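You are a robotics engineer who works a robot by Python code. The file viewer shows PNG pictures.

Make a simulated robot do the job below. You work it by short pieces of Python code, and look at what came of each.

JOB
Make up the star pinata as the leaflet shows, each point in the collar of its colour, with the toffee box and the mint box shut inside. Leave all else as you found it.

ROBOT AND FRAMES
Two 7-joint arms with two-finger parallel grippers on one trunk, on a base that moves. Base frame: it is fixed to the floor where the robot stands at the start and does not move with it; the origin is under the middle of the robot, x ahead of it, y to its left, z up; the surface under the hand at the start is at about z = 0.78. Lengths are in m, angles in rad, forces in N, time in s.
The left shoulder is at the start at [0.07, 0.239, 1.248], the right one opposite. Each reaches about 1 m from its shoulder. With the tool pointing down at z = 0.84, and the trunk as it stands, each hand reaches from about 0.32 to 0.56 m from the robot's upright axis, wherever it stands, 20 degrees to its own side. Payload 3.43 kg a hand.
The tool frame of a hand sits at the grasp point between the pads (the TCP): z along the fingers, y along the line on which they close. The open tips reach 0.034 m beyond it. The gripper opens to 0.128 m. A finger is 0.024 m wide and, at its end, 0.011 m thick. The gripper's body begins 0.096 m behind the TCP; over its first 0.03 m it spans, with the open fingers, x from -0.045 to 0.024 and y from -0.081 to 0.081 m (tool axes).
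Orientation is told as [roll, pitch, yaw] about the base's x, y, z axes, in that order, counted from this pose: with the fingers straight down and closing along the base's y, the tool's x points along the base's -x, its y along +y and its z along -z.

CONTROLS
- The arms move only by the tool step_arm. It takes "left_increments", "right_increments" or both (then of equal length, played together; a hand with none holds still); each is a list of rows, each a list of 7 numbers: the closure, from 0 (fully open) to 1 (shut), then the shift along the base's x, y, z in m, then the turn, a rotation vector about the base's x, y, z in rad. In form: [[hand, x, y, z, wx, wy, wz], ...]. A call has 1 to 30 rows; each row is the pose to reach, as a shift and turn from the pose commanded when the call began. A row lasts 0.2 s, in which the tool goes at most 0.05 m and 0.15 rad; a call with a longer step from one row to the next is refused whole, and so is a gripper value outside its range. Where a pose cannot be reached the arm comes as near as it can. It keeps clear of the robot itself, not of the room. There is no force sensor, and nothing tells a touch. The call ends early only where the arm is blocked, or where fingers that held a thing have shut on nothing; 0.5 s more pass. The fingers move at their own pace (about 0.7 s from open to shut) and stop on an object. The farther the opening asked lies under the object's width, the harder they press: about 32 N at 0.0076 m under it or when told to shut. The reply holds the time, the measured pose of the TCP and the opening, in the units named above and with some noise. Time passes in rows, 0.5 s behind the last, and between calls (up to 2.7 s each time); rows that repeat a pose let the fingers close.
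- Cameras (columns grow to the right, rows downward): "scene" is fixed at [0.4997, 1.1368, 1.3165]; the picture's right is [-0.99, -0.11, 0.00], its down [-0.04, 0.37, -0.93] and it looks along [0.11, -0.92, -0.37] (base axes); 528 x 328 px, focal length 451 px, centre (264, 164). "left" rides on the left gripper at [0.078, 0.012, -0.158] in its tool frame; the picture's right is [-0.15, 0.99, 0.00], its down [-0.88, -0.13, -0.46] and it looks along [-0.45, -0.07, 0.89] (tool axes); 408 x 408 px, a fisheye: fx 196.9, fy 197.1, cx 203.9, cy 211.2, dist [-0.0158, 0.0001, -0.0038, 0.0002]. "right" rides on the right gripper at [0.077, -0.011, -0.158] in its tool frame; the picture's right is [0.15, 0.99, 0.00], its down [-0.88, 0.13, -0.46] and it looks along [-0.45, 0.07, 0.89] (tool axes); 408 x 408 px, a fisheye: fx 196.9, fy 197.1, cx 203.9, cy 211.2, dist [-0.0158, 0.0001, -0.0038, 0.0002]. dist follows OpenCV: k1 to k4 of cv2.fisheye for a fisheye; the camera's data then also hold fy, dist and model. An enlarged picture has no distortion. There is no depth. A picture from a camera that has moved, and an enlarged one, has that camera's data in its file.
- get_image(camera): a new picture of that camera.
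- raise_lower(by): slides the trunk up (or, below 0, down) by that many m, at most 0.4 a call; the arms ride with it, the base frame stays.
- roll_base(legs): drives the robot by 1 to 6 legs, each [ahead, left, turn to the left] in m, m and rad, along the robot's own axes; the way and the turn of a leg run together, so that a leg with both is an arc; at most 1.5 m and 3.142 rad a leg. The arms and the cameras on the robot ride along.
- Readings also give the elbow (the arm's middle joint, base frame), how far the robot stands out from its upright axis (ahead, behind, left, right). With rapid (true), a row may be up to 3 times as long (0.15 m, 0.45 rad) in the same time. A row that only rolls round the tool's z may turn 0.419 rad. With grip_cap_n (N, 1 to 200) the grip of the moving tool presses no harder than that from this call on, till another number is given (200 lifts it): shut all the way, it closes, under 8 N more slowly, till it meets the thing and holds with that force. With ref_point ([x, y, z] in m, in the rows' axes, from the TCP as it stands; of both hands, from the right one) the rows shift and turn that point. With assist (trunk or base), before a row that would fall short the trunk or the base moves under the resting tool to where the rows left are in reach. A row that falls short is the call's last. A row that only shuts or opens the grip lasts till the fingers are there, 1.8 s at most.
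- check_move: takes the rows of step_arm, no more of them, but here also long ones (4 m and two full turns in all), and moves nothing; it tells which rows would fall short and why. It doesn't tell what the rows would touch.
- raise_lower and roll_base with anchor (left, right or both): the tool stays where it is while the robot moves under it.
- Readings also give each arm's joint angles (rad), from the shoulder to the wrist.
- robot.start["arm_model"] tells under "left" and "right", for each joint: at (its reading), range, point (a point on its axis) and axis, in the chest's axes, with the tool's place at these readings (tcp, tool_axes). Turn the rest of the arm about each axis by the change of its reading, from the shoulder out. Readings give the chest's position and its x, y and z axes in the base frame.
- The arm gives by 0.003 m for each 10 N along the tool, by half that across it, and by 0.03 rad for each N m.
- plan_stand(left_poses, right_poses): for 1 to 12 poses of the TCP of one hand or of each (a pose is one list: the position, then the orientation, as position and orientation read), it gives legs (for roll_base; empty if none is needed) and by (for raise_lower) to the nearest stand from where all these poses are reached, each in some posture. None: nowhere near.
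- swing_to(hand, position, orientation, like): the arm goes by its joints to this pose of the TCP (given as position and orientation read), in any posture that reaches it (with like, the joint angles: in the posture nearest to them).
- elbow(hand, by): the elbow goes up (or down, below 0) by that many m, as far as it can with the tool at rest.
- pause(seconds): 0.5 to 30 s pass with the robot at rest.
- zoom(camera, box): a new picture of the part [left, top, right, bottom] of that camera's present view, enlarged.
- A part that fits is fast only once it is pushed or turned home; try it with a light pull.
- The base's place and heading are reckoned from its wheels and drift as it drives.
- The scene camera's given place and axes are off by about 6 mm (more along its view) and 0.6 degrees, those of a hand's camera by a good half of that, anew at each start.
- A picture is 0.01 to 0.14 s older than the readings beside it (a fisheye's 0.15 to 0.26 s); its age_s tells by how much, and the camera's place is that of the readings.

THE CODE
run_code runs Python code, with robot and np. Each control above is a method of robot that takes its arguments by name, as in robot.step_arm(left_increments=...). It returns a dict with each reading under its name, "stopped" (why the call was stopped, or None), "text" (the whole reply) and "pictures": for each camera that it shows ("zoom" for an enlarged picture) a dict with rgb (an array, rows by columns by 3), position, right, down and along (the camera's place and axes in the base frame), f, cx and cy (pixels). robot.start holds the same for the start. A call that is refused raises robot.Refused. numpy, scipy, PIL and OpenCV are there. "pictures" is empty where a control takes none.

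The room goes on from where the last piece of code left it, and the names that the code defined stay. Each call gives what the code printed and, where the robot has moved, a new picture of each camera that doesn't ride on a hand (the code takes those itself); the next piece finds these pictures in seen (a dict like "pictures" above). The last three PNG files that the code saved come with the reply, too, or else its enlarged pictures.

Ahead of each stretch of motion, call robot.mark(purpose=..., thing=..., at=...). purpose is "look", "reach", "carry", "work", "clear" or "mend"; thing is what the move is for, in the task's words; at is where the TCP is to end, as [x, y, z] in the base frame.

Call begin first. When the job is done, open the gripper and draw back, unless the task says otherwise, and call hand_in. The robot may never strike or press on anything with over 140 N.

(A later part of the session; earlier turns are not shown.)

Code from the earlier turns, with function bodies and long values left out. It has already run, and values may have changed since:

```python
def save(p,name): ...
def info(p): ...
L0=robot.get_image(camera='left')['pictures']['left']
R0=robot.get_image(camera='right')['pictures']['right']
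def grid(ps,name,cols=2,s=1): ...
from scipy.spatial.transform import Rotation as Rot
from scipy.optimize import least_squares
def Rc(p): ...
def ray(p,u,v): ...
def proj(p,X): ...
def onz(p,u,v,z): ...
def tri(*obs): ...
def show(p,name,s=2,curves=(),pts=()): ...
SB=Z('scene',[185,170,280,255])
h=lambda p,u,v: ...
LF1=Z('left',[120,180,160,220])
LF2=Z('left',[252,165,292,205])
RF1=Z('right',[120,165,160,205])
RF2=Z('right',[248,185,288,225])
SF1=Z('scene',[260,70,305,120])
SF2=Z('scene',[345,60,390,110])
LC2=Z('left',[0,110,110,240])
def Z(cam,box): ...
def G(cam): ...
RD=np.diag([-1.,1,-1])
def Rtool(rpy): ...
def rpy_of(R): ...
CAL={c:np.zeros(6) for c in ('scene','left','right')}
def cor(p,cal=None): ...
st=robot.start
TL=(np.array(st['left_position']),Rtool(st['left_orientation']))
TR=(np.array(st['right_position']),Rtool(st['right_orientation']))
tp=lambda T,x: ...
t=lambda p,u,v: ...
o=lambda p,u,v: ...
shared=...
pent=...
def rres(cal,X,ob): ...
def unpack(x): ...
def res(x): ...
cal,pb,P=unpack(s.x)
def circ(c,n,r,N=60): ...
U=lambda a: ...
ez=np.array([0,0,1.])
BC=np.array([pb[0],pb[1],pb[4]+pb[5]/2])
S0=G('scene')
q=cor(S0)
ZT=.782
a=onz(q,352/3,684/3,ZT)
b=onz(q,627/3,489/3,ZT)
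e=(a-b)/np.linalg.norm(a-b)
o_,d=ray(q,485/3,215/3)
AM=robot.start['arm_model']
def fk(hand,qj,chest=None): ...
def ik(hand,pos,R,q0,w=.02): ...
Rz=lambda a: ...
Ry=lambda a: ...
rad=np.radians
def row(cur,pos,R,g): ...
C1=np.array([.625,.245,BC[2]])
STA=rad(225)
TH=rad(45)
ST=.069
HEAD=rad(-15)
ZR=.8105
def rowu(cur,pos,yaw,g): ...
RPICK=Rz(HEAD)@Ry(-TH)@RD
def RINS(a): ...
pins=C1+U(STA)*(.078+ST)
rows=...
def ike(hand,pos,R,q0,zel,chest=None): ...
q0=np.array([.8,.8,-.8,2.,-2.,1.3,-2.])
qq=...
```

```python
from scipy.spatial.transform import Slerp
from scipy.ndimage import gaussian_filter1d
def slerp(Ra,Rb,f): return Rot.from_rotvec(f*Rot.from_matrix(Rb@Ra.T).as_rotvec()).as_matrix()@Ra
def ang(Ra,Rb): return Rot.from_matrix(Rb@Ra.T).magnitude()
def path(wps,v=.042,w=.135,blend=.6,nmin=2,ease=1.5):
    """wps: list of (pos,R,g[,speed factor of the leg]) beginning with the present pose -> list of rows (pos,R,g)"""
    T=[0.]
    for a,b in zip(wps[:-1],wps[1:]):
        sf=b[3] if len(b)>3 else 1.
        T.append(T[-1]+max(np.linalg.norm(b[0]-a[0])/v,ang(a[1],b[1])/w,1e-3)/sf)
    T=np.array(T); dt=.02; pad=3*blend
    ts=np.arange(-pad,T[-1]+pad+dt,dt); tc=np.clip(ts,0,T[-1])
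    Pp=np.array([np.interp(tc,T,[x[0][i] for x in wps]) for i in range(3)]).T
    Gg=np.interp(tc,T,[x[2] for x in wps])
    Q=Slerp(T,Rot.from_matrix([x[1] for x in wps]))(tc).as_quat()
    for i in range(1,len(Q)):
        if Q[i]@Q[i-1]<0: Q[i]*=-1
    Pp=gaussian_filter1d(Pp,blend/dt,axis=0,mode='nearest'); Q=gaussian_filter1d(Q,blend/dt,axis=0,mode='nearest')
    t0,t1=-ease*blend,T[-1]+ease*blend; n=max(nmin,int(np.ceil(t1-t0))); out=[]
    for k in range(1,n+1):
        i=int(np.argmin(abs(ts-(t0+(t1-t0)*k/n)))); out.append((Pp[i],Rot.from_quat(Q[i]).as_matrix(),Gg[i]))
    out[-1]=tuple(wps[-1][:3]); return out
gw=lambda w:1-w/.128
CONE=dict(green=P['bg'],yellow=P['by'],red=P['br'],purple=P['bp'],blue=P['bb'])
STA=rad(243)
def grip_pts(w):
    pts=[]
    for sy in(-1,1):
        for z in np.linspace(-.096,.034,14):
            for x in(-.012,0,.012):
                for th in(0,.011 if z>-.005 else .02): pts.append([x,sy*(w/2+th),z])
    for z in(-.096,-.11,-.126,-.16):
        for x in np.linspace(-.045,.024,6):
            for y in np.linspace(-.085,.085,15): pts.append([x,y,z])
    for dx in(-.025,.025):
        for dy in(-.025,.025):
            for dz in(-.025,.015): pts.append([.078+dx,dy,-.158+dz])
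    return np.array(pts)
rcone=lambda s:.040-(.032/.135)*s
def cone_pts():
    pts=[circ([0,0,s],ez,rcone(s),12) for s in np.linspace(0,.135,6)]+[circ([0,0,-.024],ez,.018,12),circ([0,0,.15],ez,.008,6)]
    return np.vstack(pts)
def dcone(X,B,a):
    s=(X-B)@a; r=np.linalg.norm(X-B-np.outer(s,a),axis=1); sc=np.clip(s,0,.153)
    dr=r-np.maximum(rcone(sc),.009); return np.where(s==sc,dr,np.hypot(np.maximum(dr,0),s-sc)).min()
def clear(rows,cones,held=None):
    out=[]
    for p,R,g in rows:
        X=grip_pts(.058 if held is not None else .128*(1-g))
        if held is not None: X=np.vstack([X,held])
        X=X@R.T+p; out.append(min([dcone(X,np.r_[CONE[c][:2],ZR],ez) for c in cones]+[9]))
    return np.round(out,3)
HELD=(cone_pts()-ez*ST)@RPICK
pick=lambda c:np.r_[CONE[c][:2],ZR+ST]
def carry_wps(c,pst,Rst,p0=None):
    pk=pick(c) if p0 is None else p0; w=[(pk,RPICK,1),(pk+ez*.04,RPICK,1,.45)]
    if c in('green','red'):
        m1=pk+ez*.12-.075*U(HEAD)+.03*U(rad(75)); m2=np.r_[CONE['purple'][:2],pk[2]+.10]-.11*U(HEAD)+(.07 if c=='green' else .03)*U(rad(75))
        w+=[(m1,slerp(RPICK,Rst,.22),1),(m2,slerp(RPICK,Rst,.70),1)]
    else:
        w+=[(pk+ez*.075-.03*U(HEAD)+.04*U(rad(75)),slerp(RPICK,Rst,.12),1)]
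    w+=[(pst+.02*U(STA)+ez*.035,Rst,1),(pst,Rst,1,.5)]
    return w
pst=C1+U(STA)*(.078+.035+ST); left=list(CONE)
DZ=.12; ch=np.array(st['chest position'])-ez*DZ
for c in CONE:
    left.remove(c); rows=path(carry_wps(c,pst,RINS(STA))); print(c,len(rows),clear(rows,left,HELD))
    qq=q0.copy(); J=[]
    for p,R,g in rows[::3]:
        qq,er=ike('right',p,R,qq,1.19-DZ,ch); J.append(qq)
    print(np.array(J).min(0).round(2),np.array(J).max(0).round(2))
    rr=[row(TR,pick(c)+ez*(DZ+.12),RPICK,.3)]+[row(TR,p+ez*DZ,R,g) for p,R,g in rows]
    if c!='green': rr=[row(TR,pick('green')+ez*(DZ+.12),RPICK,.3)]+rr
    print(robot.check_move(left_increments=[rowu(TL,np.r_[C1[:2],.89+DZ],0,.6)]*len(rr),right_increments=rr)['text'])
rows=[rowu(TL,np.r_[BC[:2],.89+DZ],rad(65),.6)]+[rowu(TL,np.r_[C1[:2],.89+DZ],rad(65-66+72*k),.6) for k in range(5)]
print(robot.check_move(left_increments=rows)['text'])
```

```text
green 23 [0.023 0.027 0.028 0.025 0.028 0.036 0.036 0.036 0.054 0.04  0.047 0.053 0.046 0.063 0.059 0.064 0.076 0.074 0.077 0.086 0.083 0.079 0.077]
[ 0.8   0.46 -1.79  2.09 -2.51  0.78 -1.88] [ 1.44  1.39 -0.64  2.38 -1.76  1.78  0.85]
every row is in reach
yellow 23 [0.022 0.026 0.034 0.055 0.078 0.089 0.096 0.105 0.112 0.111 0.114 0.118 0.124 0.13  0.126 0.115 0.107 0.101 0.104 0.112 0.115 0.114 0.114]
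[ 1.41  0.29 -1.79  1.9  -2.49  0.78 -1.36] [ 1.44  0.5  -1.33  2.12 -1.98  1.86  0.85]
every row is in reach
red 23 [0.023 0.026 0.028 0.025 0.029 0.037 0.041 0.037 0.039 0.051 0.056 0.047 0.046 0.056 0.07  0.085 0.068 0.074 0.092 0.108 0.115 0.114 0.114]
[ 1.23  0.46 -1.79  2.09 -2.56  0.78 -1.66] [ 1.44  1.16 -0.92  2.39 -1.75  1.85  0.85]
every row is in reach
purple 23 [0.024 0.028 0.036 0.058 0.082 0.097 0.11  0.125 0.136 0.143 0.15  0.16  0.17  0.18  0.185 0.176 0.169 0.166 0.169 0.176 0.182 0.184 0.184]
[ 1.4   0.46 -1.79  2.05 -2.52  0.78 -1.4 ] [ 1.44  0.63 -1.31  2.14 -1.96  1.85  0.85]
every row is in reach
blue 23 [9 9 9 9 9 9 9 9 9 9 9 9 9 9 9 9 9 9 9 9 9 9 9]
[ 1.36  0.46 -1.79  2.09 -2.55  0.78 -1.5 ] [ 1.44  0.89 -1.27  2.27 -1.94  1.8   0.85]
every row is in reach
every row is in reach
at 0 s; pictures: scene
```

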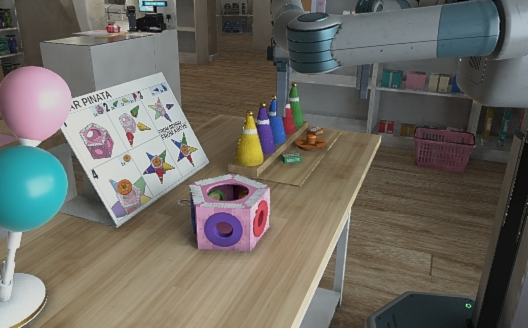

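```python
CMD={'left':[TL[0].copy(),RD.copy(),0.],'right':[TR[0].copy(),RD.copy(),0.]}
LAST={'r':st}
def meas(hand,r=None):
    r=r or LAST['r']; return np.array(r[hand+'_position']),Rtool(r[hand+'_orientation'])
def report(r,hands=('left','right')):
    LAST['r']=r
    print('t',r['t'],'stopped',r['stopped'],'chest z',r['chest position'][2])
    for hd in hands:
        p,R=meas(hd,r); print(' ',hd,p,'err mm',((p-CMD[hd][0])*1000).round(1),'rot',Rot.from_matrix(R@CMD[hd][1].T).as_rotvec().round(3),'w',r[hd+'_grip_width'],'q',np.round(r[hd+'_joint angles'],2),'elb',np.round(r[hd+'_elbow'],2))
    if r['stopped'] or 'short' in r['text']: print(r['text'])
def play(left=None,right=None,check=True,quiet=False,**kw):
    d={k:list(v) for k,v in dict(left=left,right=right).items() if v}
    n=max(len(v) for v in d.values())
    for v in d.values(): v+= [v[-1]]*(n-len(v))
    args={k+'_increments':[row(CMD[k],*x) for x in v] for k,v in d.items()}
    if check:
        tx=robot.check_move(**args)['text']
        if 'every row' not in tx: raise RuntimeError(tx)
    r=robot.step_arm(**args,**kw)
    for k,v in d.items(): CMD[k]=[np.array(v[-1][0]),np.array(v[-1][1]),v[-1][2]]
    LAST['r']=r
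    if not quiet or r['stopped']: report(r)
    if r['stopped']: raise RuntimeError(r['stopped'])
    return r
def go(hand,wps,pk={},**kw): return play(**{hand:path([tuple(CMD[hand])]+wps,**pk)},**kw)
PSI0=rad(57)
robot.mark(purpose='reach',thing='pinata body',at=[float(BC[0]),float(BC[1]),.89+DZ])
r=go('left',[(np.r_[BC[:2],.89+DZ],Rz(PSI0)@RD,gw(.05))])
print(r['pictures'].keys())
robot.mark(purpose='reach',thing='green point',at=(pick('green')+ez*DZ).tolist())
r=go('right',[(pick('green')+ez*DZ,RPICK,gw(.085))])
L1=Z('left',[110,90,320,290]); R1=Z('right',[110,110,330,300])
def body_curves(C,a0):
    cv=[circ(C+ez*pb[5]/2,ez,.045)]
    for sg in(1,-1): cv.append(np.array([C+sg*ez*pb[5]/2+pb[3]*U(a0+k*2*np.pi/5) for k in range(6)]))
    for k in range(5):
        n=U(a0+(k+.5)*2*np.pi/5); cv+=[circ(C+n*.078,n,.04),circ(C+n*.078,n,.02)]
    return cv
def cone_curves(B,a,p): return [circ(B,a,.04),circ(B+a*.135,a,.008),circ(B+a*.1441,B+a*.144-p['position'],.009)]
show(cor(L1),'a.png',3,body_curves(BC,pb[2])[:2])
show(cor(R1),'b.png',3,sum([cone_curves(np.r_[CONE[c][:2],ZR],ez,R1) for c in CONE],[]))
```

```text
t 3.5 stopped None chest z 1.2484
  left [0.6669 0.2698 1.0113] err mm [0.4 0.9 1.3] rot [-0.002  0.001  0.002] w 0.0501 q [ 1.4   0.71 -1.3   1.56 -1.7   1.73 -1.32] elb [0.41 0.49 1.2 ]
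  right [ 0.3358 -0.402   0.9805] err mm [0.2 0.4 0. ] rot [ 0.003  0.006 -0.001] w 0.128 q [ 0.35  1.46 -0.39  2.52 -1.67  1.63 -2.16] elb [ 0.12 -0.67  1.2 ]
dict_keys([])
t 6.5 stopped None chest z 1.2484
  left [0.6669 0.27   1.0114] err mm [0.4 1.1 1.4] rot [-0.004  0.004  0.003] w 0.0501 q [ 1.4   0.71 -1.3   1.56 -1.7   1.73 -1.32] elb [0.41 0.49 1.2 ]
  right [ 0.5634 -0.4653  1.0015] err mm [-2.1  0.6  2. ] rot [0.    0.004 0.004] w 0.0859 q [ 0.35  1.25 -0.39  2.29 -2.51  1.36 -2.05] elb [ 0.15 -0.64  1.12]
at 6 s; pictures: scene, a.png, b.png
```

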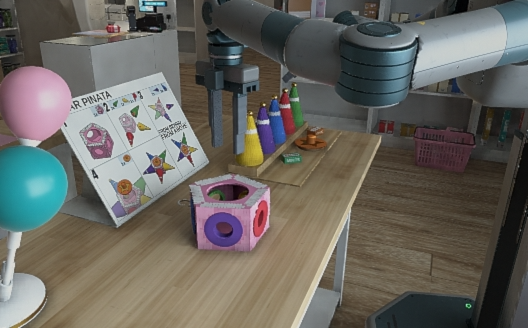

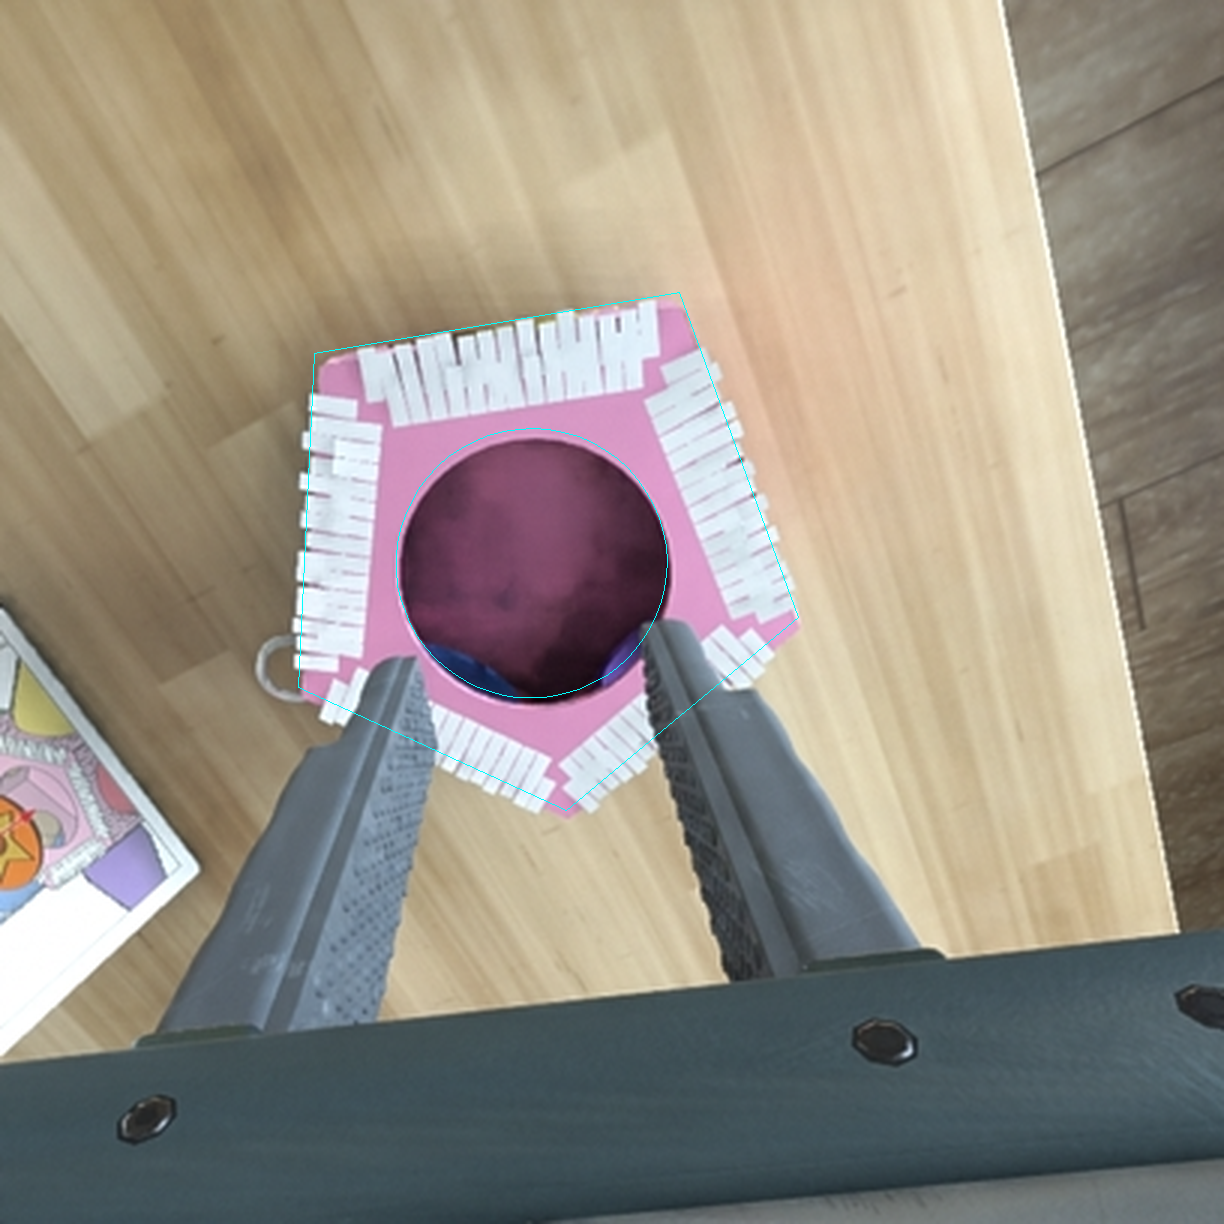

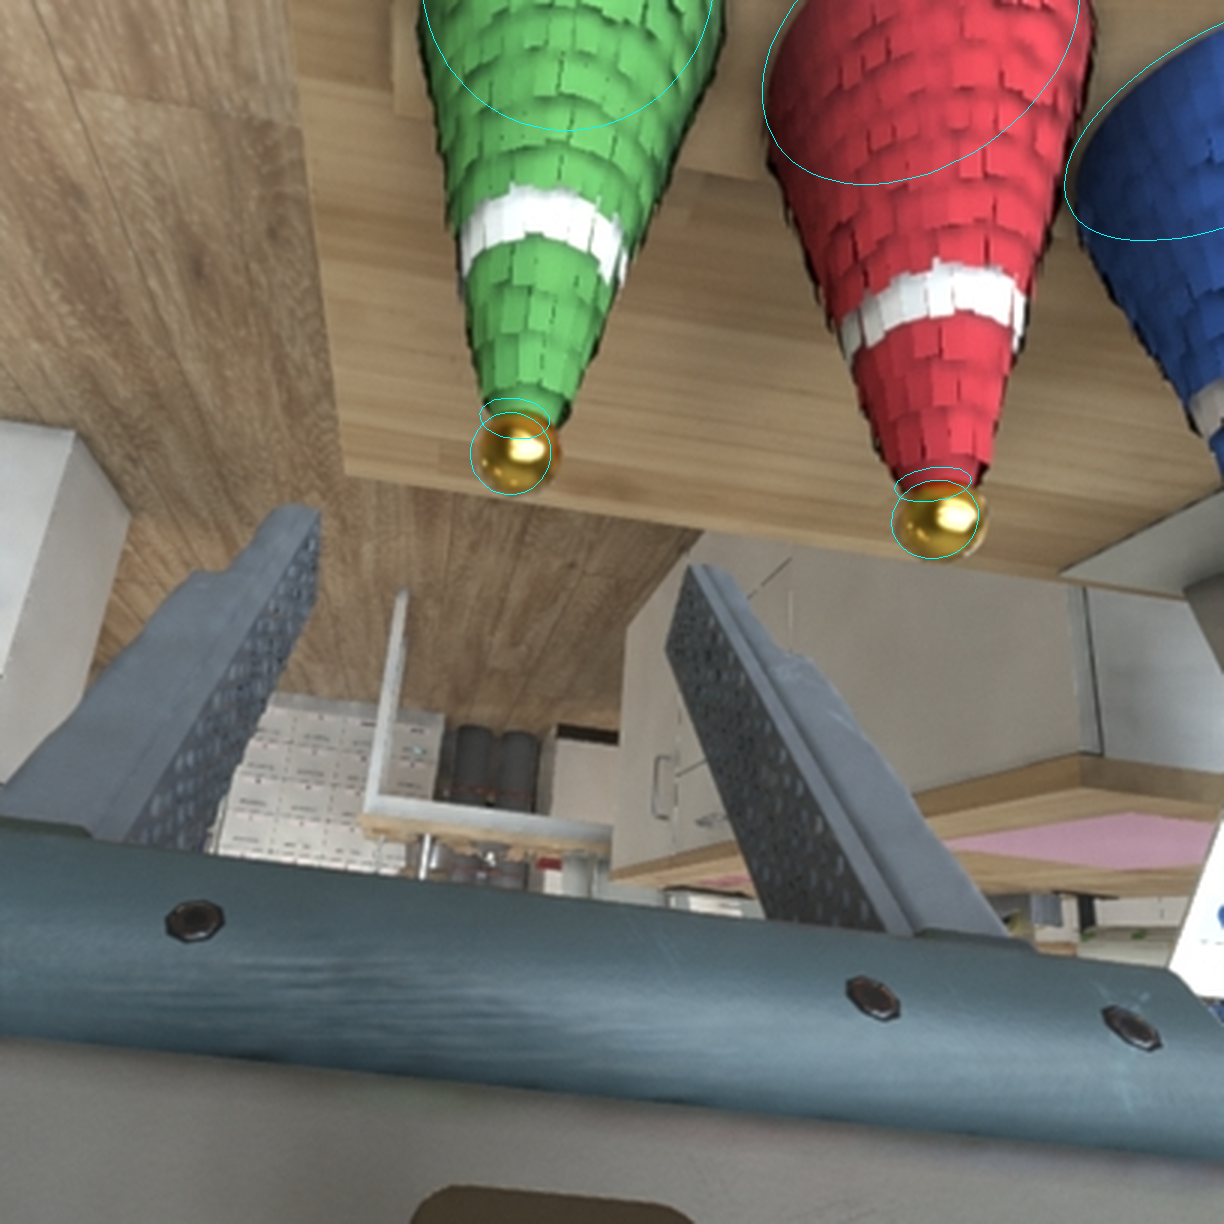

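```python
def zoomat(cam,X,r):
    b=G(cam); q=cor(b); X=np.array(X,float)
    uv=proj(q,circ(X,X-q['position'],r,24)); H,W=b['rgb'].shape[:2]
    return Z(cam,[max(0,uv[:,0].min()),max(0,uv[:,1].min()),min(W,uv[:,0].max()),min(H,uv[:,1].max())])
L2=zoomat('left',BC+ez*.05,.1); show(L2,'a.png',3)
T1=meas('left')
S2=zoomat('scene',T1[0]+ez*.03,.075)
def finger_curves(T,w):
    cv=[]
    for sy in(-1,1):
        cv.append([tp(T,x) for x in([.012,sy*w/2,-.096],[.012,sy*w/2,.034],[-.012,sy*w/2,.034],[-.012,sy*w/2,-.096])])
        cv.append([tp(T,x) for x in([-.012,sy*w/2,.034],[-.012,sy*(w/2+.011),.034],[-.012,sy*(w/2+.011),-.005],[-.012,sy*(w/2+.02),-.005],[-.012,sy*(w/2+.02),-.096])])
    return cv
show(cor(S2),'b.png',3,finger_curves(T1,.0501))
R2=zoomat('right',(CONE['green']+CONE['red'])/2-ez*.07,.11); show(cor(R2),'c.png',3,sum([cone_curves(np.r_[CONE[c][:2],ZR],ez,R1) for c in CONE],[]))
print(info(L1),info(L2),T1)
```

```text
{'position': [0.6153, 0.2128, 1.1686], 'right': [-0.7518, 0.6594, -0.0003], 'down': [0.5873, 0.6697, 0.4545], 'along': [0.2999, 0.3415, -0.8908], 'f': 286.6, 'cx': 175.8, 'cy': 254.4, 'age_s': 0.176, 'cam': 'left'} {'position': [0.6153, 0.2128, 1.1686], 'right': [-0.7518, 0.6594, -0.0003], 'down': [0.5873, 0.6697, 0.4545], 'along': [0.2999, 0.3415, -0.8908], 'f': 527.6, 'cx': 201.0, 'cy': 341.2, 'age_s': 0.176, 'cam': 'left'} (array([0.6669, 0.27  , 1.0114]), array([[-0.542 , -0.8404, -0.0036],
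       [-0.8404,  0.542 , -0.0037],
       [ 0.005 ,  0.001 , -1.    ]]))
at 6 s; pictures: a.png, b.png, c.png
```

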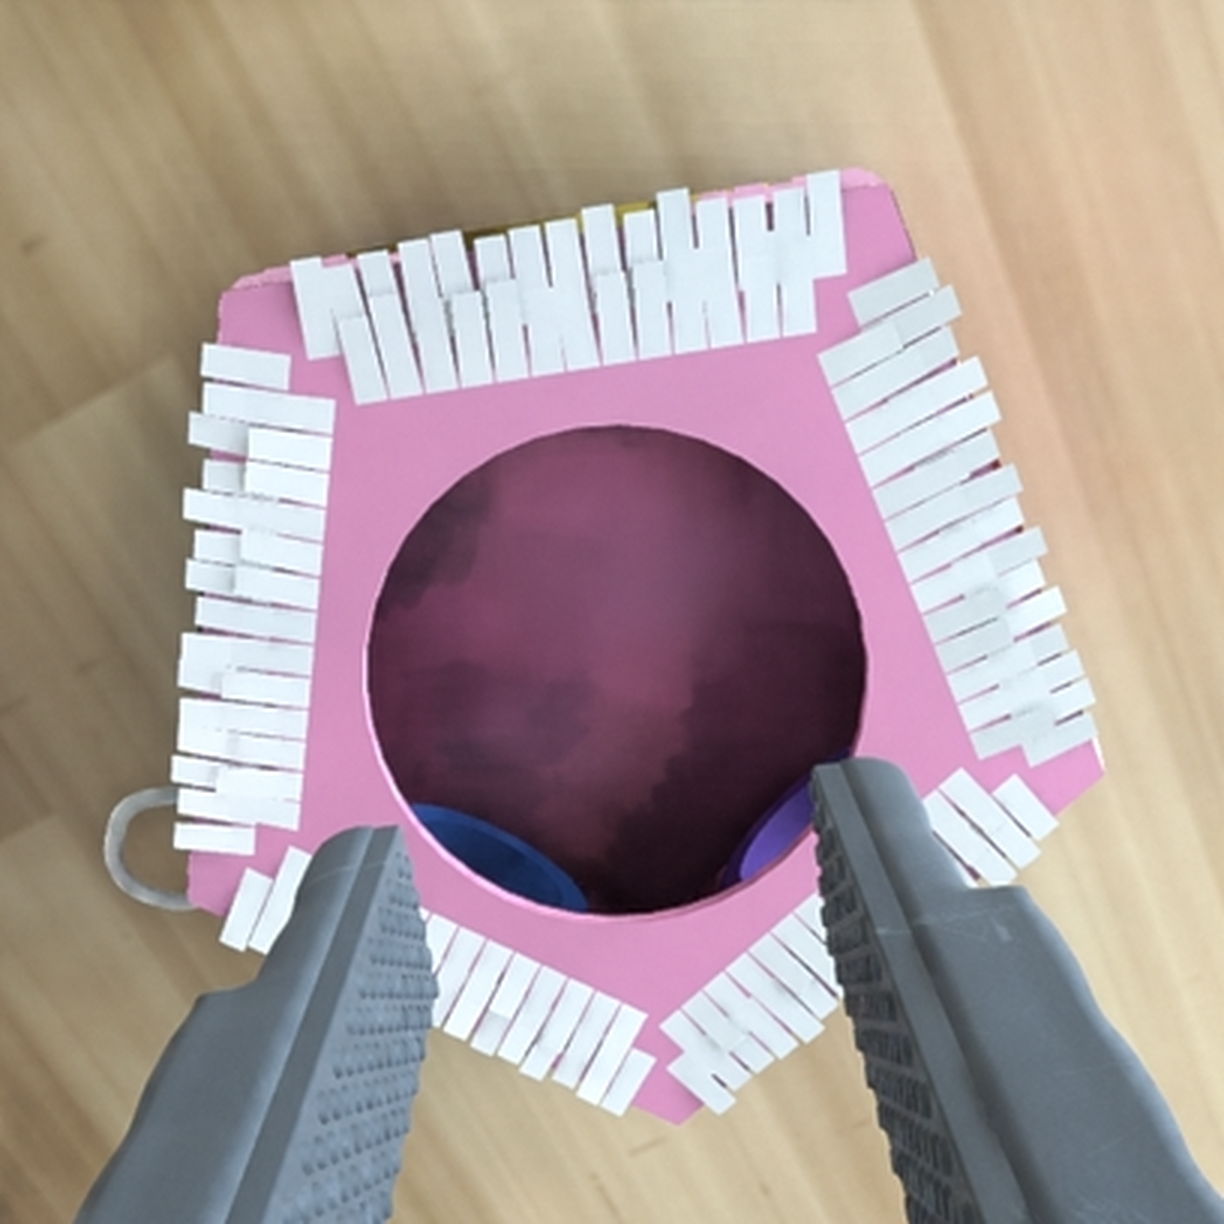

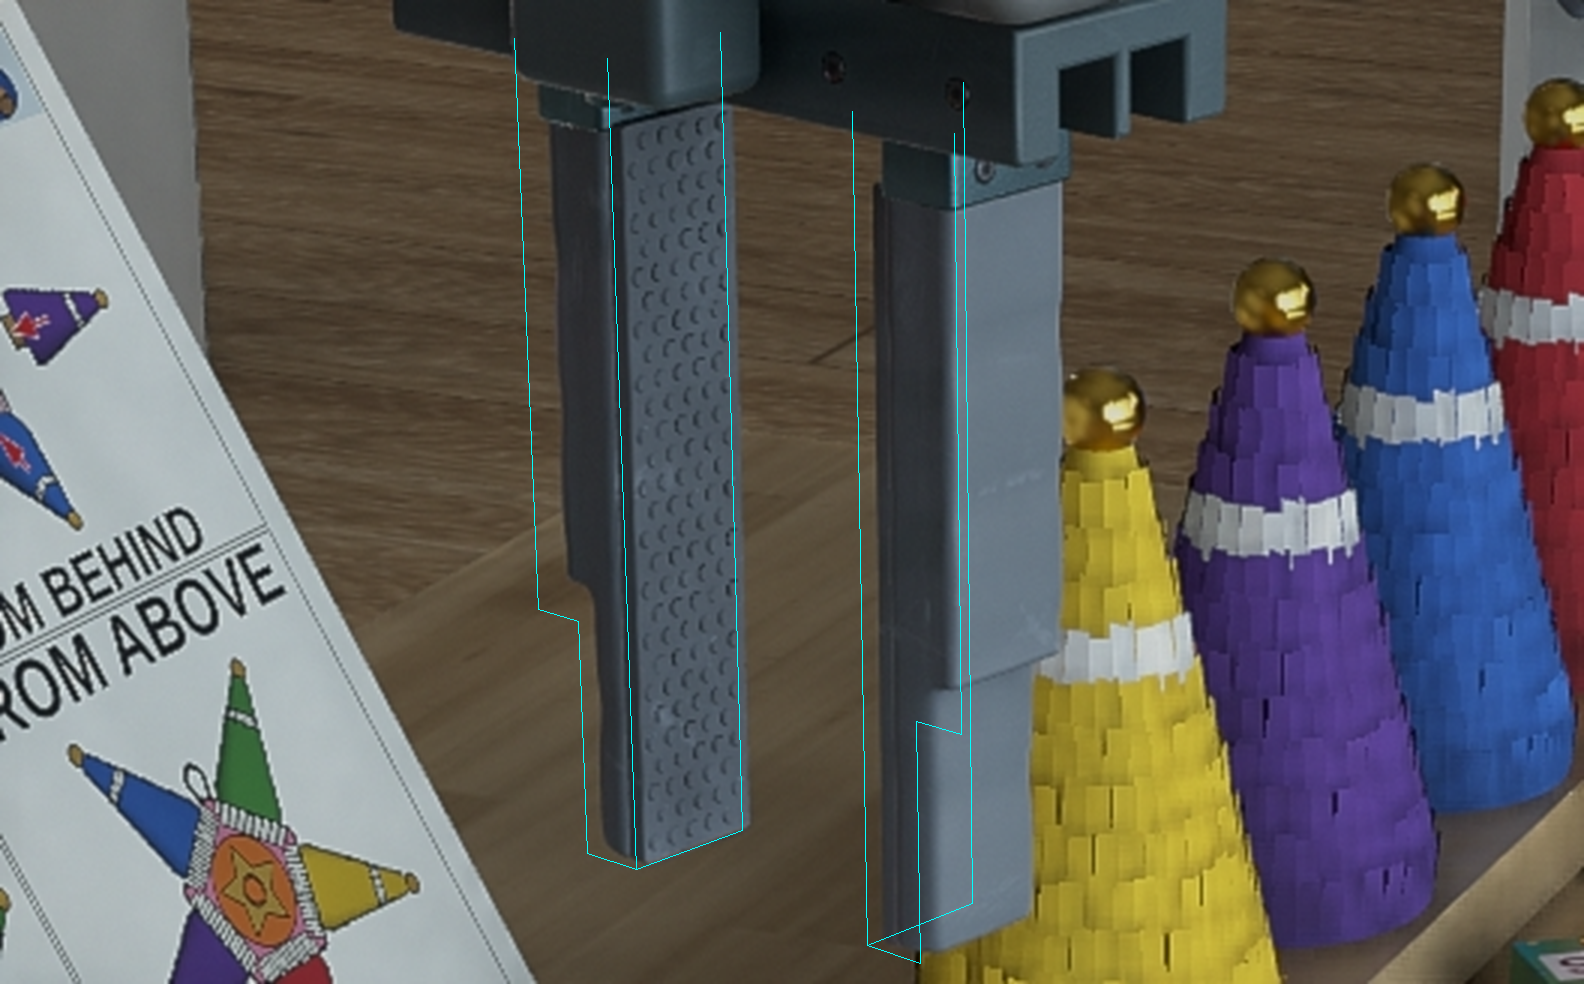

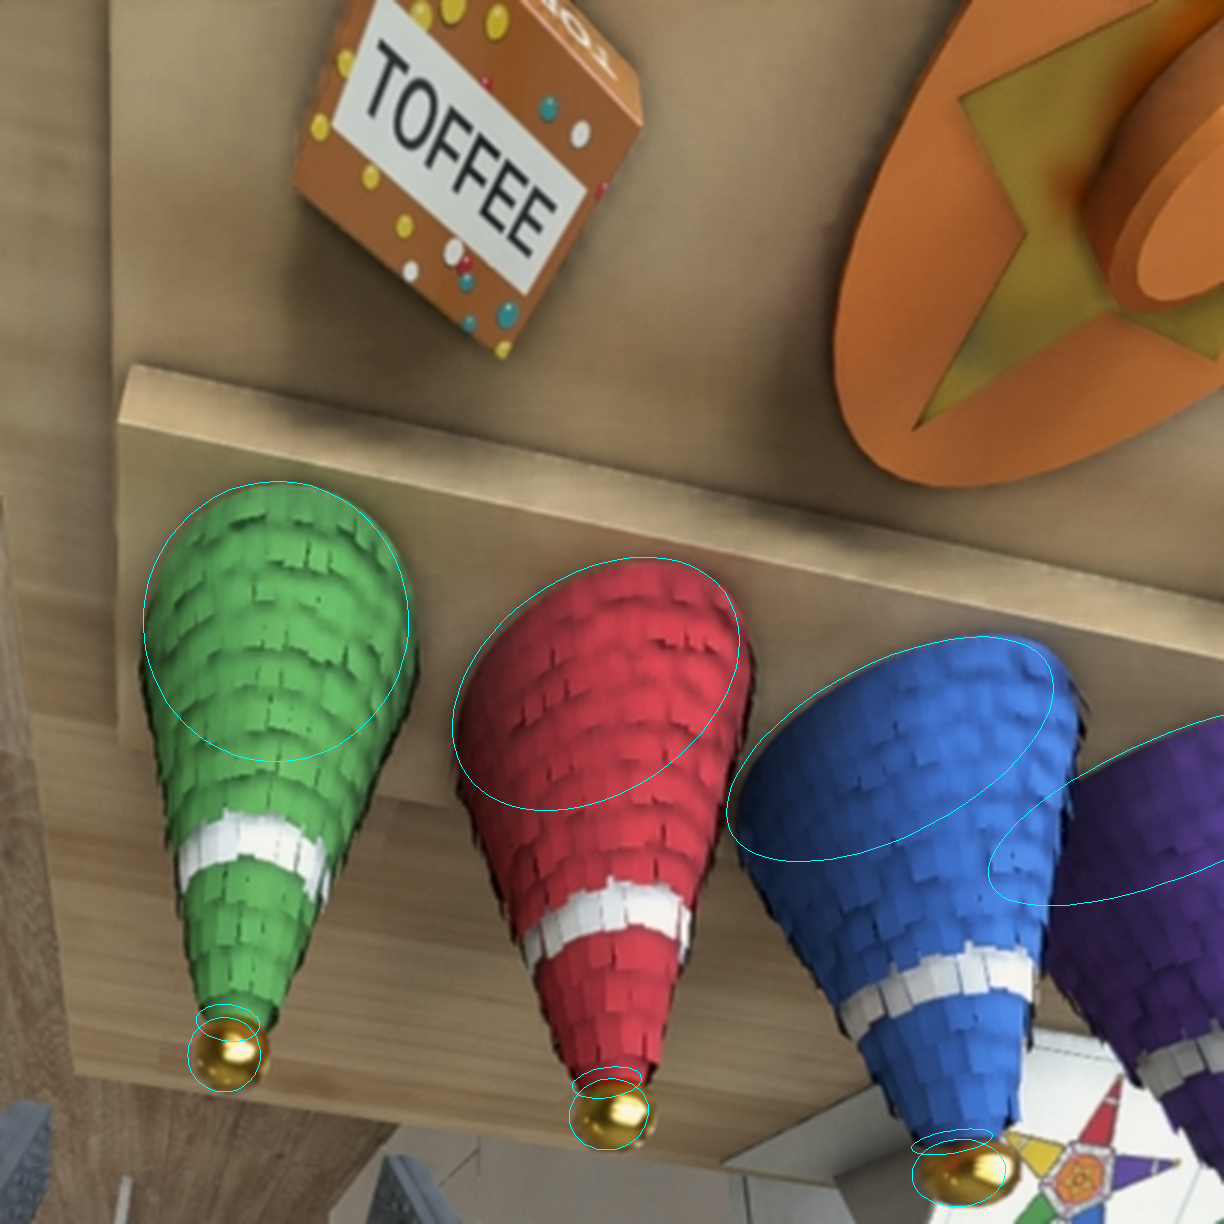

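```python
def mount(hand):
    sg=1 if hand=='left' else -1; sp,sf=.1468*sg,.4575; cp,cf=np.sqrt(1-sp**2),np.sqrt(1-sf**2)
    return np.array([.0775,.0115*sg,-.158]),np.array([[-sp,cp,0],[-cf*cp,-cf*sp,-sf],[-sf*cp,-sf*sp,cf]])
def toolof(p):
    m,M=mount(p['cam']); R=Rot.from_matrix(Rc(p).T@M).as_matrix(); return np.array(p['position'])-R@m,R
for p,T in((L0,TL),(L2,T1),(R0,TR),(R2,meas('right'))):
    Tc=toolof(p); print(((Tc[0]-T[0])*1000).round(1),Rot.from_matrix(Tc[1]@T[1].T).as_rotvec().round(4))
TLc,TRc,T1c=toolof(L0),toolof(R0),toolof(L2)
yy=.0646
known=[(tp(TLc,[.012,-yy,.034]),o(LF1,362,220),.0007),(tp(TLc,[-.012,-yy,.034]),o(LF1,434,460),.0007),
(tp(TLc,[.012,yy,.034]),o(LF2,225,202),.0007),(tp(TLc,[-.012,yy,.034]),o(LF2,222,456),.0007),
(tp(TRc,[.012,-yy,.034]),o(RF1,385,207),.0007),(tp(TRc,[-.012,-yy,.034]),o(RF1,385,461),.0007),
(tp(TRc,[.012,yy,.034]),o(RF2,264,171),.0007),(tp(TRc,[-.012,yy,.034]),o(RF2,191,397),.0007),
(tp(TLc,[0,.072,.034]),o(SF1,377,461),.001),(tp(TLc,[.012,-yy,.034]),o(SF1,455,330),.001),
(tp(TRc,[0,.072,.034]),o(SF2,352,383),.001),(tp(TRc,[-.012,-yy,.034]),o(SF2,287,290),.001),
(tp(T1c,[-.012,-.0256,.034]),t(S2,645,866),.0007),(tp(T1c,[.012,-.0256,.034]),t(S2,750,826),.0007)]
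pent+=[(4,1,t(L2,222,291)),(3,1,t(L2,887,183)),(2,1,t(L2,1103,776)),(1,1,t(L2,680,1126)),(0,1,t(L2,190,902))]
shared['br']=[t(LC2,484,1144),t(R1,941,521)]; shared['bg']+=[t(R1,517,454)]; shared['bb']+=[t(R2,968,1173),t(S2,1426,200)]; shared['bp']+=[t(S2,1274,297)]
shared['t2']+=[t(R2,643,124)]; shared['t3']+=[t(R2,503,361)]; shared['t4']+=[t(R2,294,186)]; shared['se']+=[t(R2,958,99)]; shared['sd']+=[t(R2,913,432)]; shared['rk1']+=[t(R2,120,421)]
names=list(shared)
x0=np.r_[np.zeros(18),pb,np.concatenate([P[n] for n in names])]
s=least_squares(res,x0); cal,pb,P=unpack(s.x); CAL.update(cal)
print(cal,pb,np.degrees(pb[2])); 
for n in names: print(n,P[n])
print('rms',np.sqrt(np.mean(s.fun**2)),np.abs(s.fun).max()); print(s.fun[18:60].reshape(-1,3).round(1).tolist())
BC=np.array([pb[0],pb[1],pb[4]+pb[5]/2]); CONE=dict(green=P['bg'],yellow=P['by'],red=P['br'],purple=P['bp'],blue=P['bb'])
show(cor(L2),'a.png',2,body_curves(BC,pb[2])[:2]); show(cor(SB),'b.png',2,body_curves(BC,pb[2]))
```

```text
[ 0.9  0.6 -2. ] [-0.0003  0.0036  0.0026]
[-0.3  1.3 -1.1] [ 0.0009 -0.0015  0.0001]
[ 0.8 -1.6  0.2] [-0.0023  0.0013 -0.0002]
[-0.5  0.7  0.4] [-0.0006  0.0017 -0.004 ]
{'scene': array([ 0.0035,  0.0064,  0.0065,  0.0101, -0.0063,  0.0148]), 'left': array([-0.0016, -0.0003,  0.0039,  0.002 ,  0.0003,  0.0013]), 'right': array([-0.0022, -0.002 ,  0.0029,  0.0059, -0.0064,  0.0097])} [ 0.6671  0.273  -0.2578  0.093   0.7805  0.099 ] -14.76839951723504
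by [ 0.6713 -0.0799  0.9539]
bp [ 0.6453 -0.1758  0.954 ]
bb [ 0.6195 -0.273   0.9539]
bg [ 0.567  -0.4667  0.954 ]
sa [ 0.4502 -0.2989  0.8004]
sb [ 0.4765 -0.2522  0.8005]
sc [ 0.5292 -0.2623  0.8004]
sd [ 0.5354 -0.3149  0.8004]
se [ 0.4866 -0.3379  0.8004]
bd1 [ 0.3856 -0.4729  0.7846]
bd2 [0.5167 0.0173 0.7844]
rk2 [ 0.6416 -0.0209  0.8089]
rk1 [ 0.5121 -0.5028  0.8088]
m1 [ 0.5195 -0.1498  0.8048]
m2 [ 0.5702 -0.1289  0.8048]
m3 [ 0.5848 -0.1601  0.8049]
m4 [ 0.5338 -0.1819  0.8049]
t1 [ 0.4521 -0.4396  0.8046]
t2 [ 0.4815 -0.3933  0.8046]
t3 [ 0.5122 -0.4117  0.8042]
t4 [ 0.4815 -0.4589  0.8045]
br [ 0.5921 -0.3695  0.9544]
rms 0.4824677239320489 1.932262878504067
[[0.5, 0.6, -0.1], [0.9, 0.7, 0.1], [-1.0, 0.7, -0.1], [-0.9, 0.0, -0.4], [-0.8, 0.8, -0.5], [-1.3, 0.3, -0.7], [0.9, 0.2, 0.4], [0.6, -1.1, -0.2], [-0.1, 0.1, -0.5], [0.3, 0.1, -0.2], [-0.7, -0.2, 1.3], [-1.3, -0.3, 1.9], [-0.1, -0.1, 0.2], [0.1, -0.1, 0.2]]
at 6 s; pictures: a.png, b.png
```

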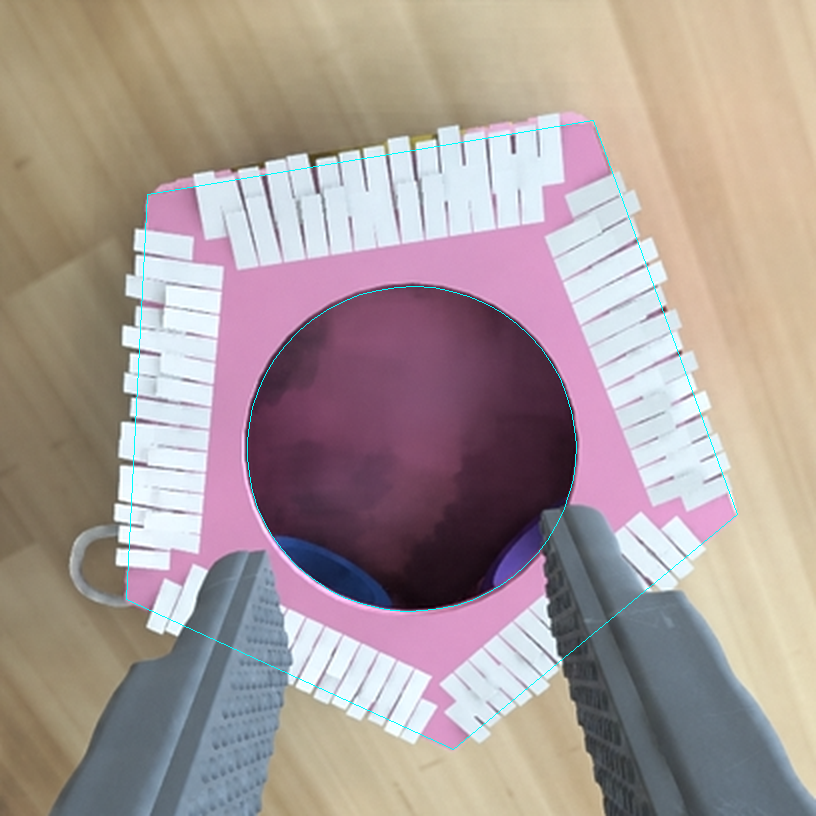

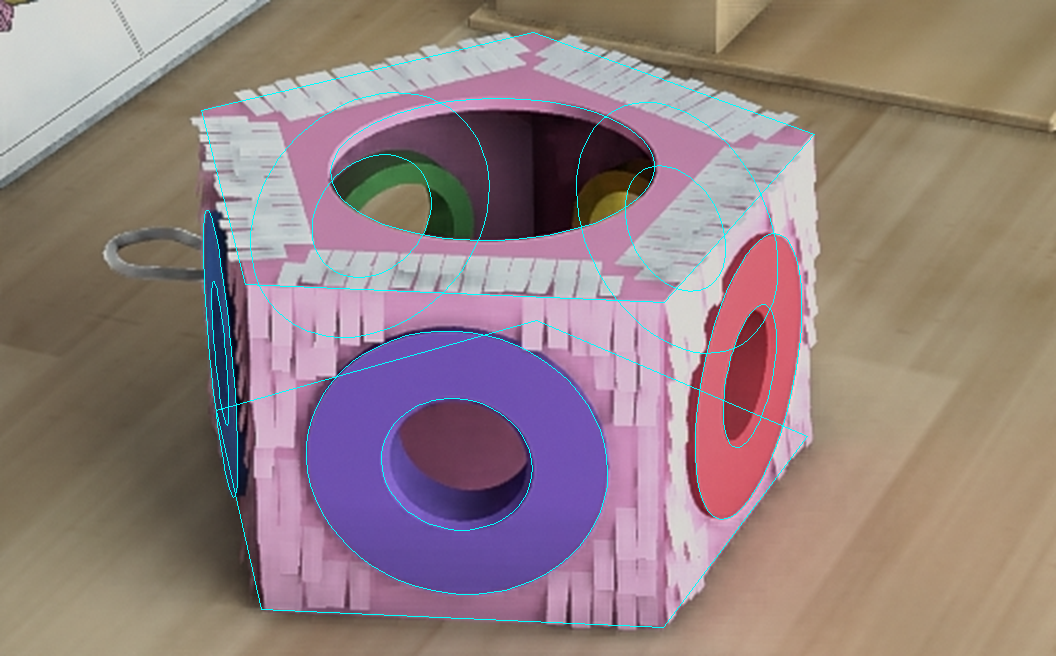

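```python
ZR=.8095; C1[2]=BC[2]
robot.mark(purpose='reach',thing='pinata body',at=[float(BC[0]),float(BC[1]),.89])
r=robot.raise_lower(by=-DZ)
for k in CMD: CMD[k][0]=CMD[k][0]-ez*DZ
report(r); print(r['text'])
L3=zoomat('left',BC+ez*.05,.1); R3=zoomat('right',pick('green'),.1); S3=zoomat('scene',BC+ez*.04,.09)
for p in(L3,R3):
    Tc=toolof(p); print(Tc[0],Rot.from_matrix(Tc[1]@CMD[p['cam']][1].T).as_rotvec())
print(BC,pick('green'))
show(cor(L3),'a.png',2,body_curves(BC,pb[2])[:2]); show(cor(R3),'b.png',2,cone_curves(np.r_[CONE['green'][:2],ZR],ez,R3)); show(cor(S3),'c.png',2)
```

```text
t 8.6 stopped None chest z 1.1278
  left [0.6673 0.2707 0.8913] err mm [0.8 1.8 1.3] rot [-0.004  0.004  0.003] w 0.0501 q [ 1.4   0.71 -1.29  1.56 -1.7   1.73 -1.32] elb [0.41 0.5  1.08]
  right [ 0.5629 -0.4656  0.8816] err mm [-2.6  0.3  2.1] rot [0.    0.004 0.004] w 0.0859 q [ 0.34  1.24 -0.38  2.29 -2.51  1.37 -2.06] elb [ 0.15 -0.64  1.  ]
t: 8.6
left_position: [0.6673, 0.2707, 0.8913]
left_orientation: [0.001, 0.005, 0.998]
left_grip_width: 0.0501
left_joint angles: [1.4, 0.707, -1.29, 1.559, -1.703, 1.733, -1.321]
left_elbow: [0.4132, 0.4971, 1.0773]
right_position: [0.5629, -0.4656, 0.8816]
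right_orientation: [-0.001, -0.781, -0.257]
right_grip_width: 0.0859
right_joint angles: [0.34, 1.244, -0.382, 2.292, -2.508, 1.368, -2.061]
right_elbow: [0.1486, -0.6414, 0.9957]
trunk travel left (down, up): [-0.609, 0.331]
robot x, y, heading: [-0.0013, -0.0, -0.002]
stands out: [0.734, 0.299, 0.575, 0.727]
chest position: [0.0039, -0.0014, 1.1278]
chest axes: [[1.0, 0.0, -0.0034], [0.0, 1.0, 0.0007], [0.0034, -0.0007, 1.0]]
[0.6677 0.2707 0.8897] [-0.0049  0.0021  0.0037]
[ 0.5634 -0.4663  0.8827] [-0.0005  0.005  -0.0005]
[0.6671 0.273  0.83  ] [ 0.567  -0.4667  0.8785]
at 9 s; pictures: scene, a.png, b.png, c.png
```

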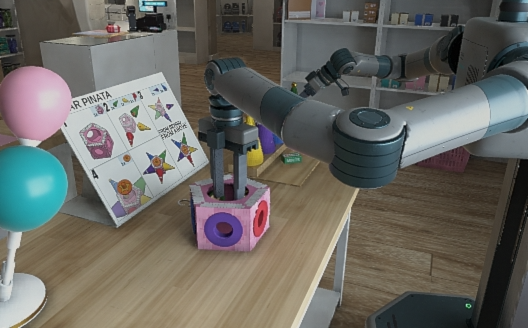

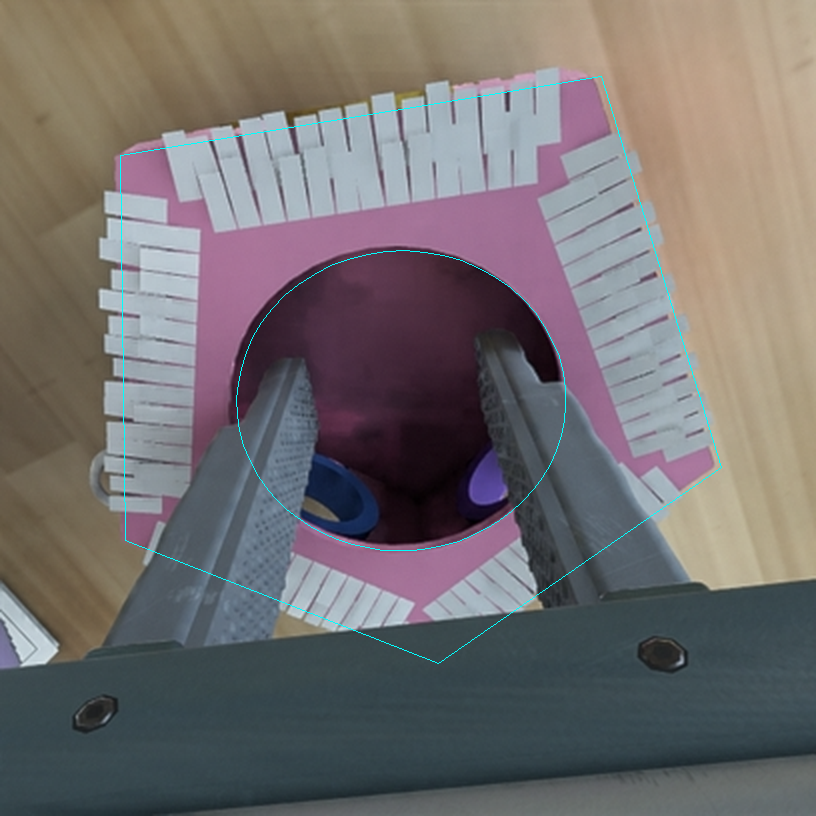

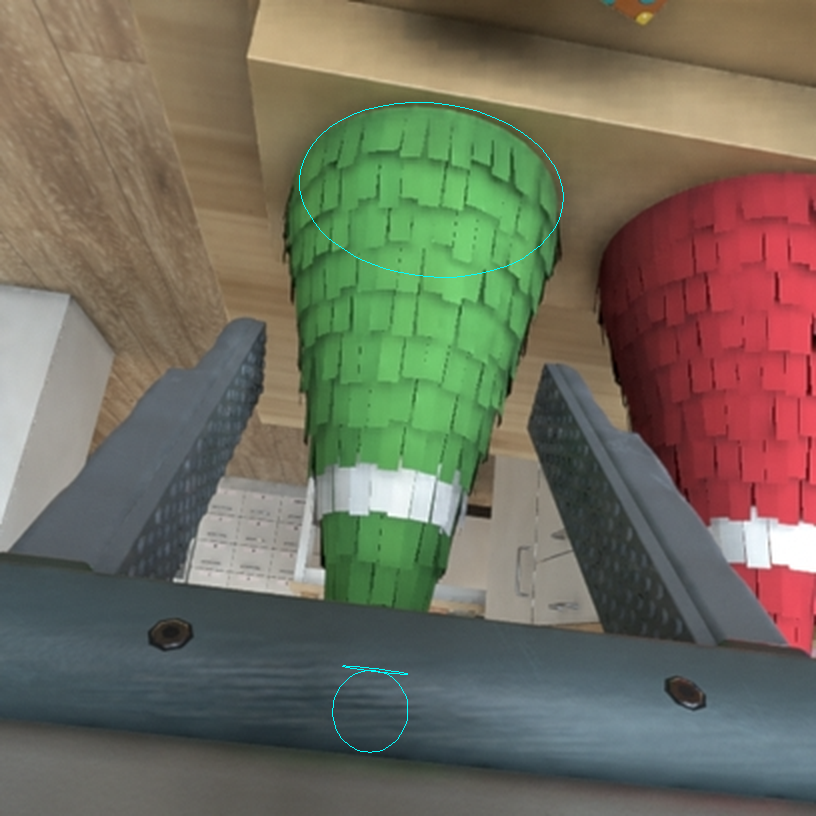

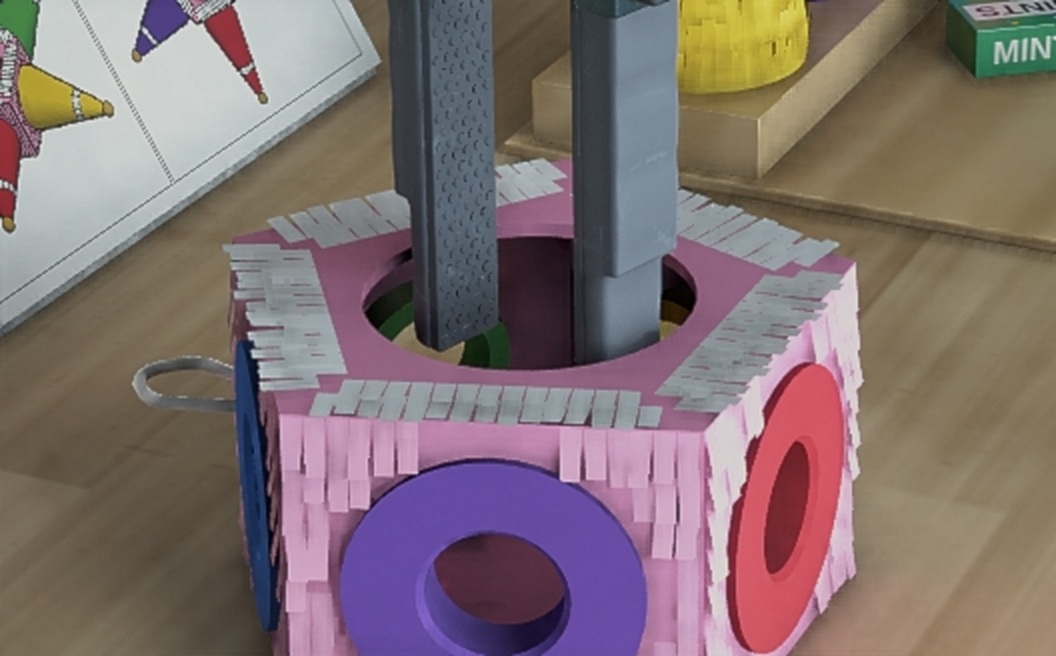

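```python
pl=CMD['left'][0]+np.array([.0003,.001,-.002]); Rl=CMD['left'][1]
robot.mark(purpose='reach',thing='pinata body',at=pl.tolist())
r=play(left=[(pl,Rl,gw(.062)),(pl,Rl,gw(.072)),(pl,Rl,gw(.082))])
L4=zoomat('left',BC+ez*.05,.1); S4=zoomat('scene',BC+ez*.02,.08)
print(toolof(L4))
show(cor(L4),'a.png',2,body_curves(BC,pb[2])[:2]); show(cor(S4),'b.png',2,body_curves(BC,pb[2]))
```

```text
t 14.0 stopped None chest z 1.1277
  left [0.667 0.271 0.89 ] err mm [0.2 1.1 2. ] rot [-0.003  0.005  0.003] w 0.0703 q [ 1.4   0.7  -1.29  1.55 -1.7   1.73 -1.33] elb [0.41 0.49 1.08]
  right [ 0.5631 -0.4649  0.8816] err mm [-2.4  1.   2.1] rot [0.    0.004 0.004] w 0.0859 q [ 0.34  1.24 -0.38  2.29 -2.51  1.37 -2.06] elb [ 0.15 -0.64  1.  ]
(array([0.6661, 0.2709, 0.8895]), array([[-0.5417, -0.8406, -0.0052],
       [-0.8406,  0.5417, -0.0046],
       [ 0.0067,  0.0019, -1.    ]]))
at 14 s; pictures: scene, a.png, b.png
```

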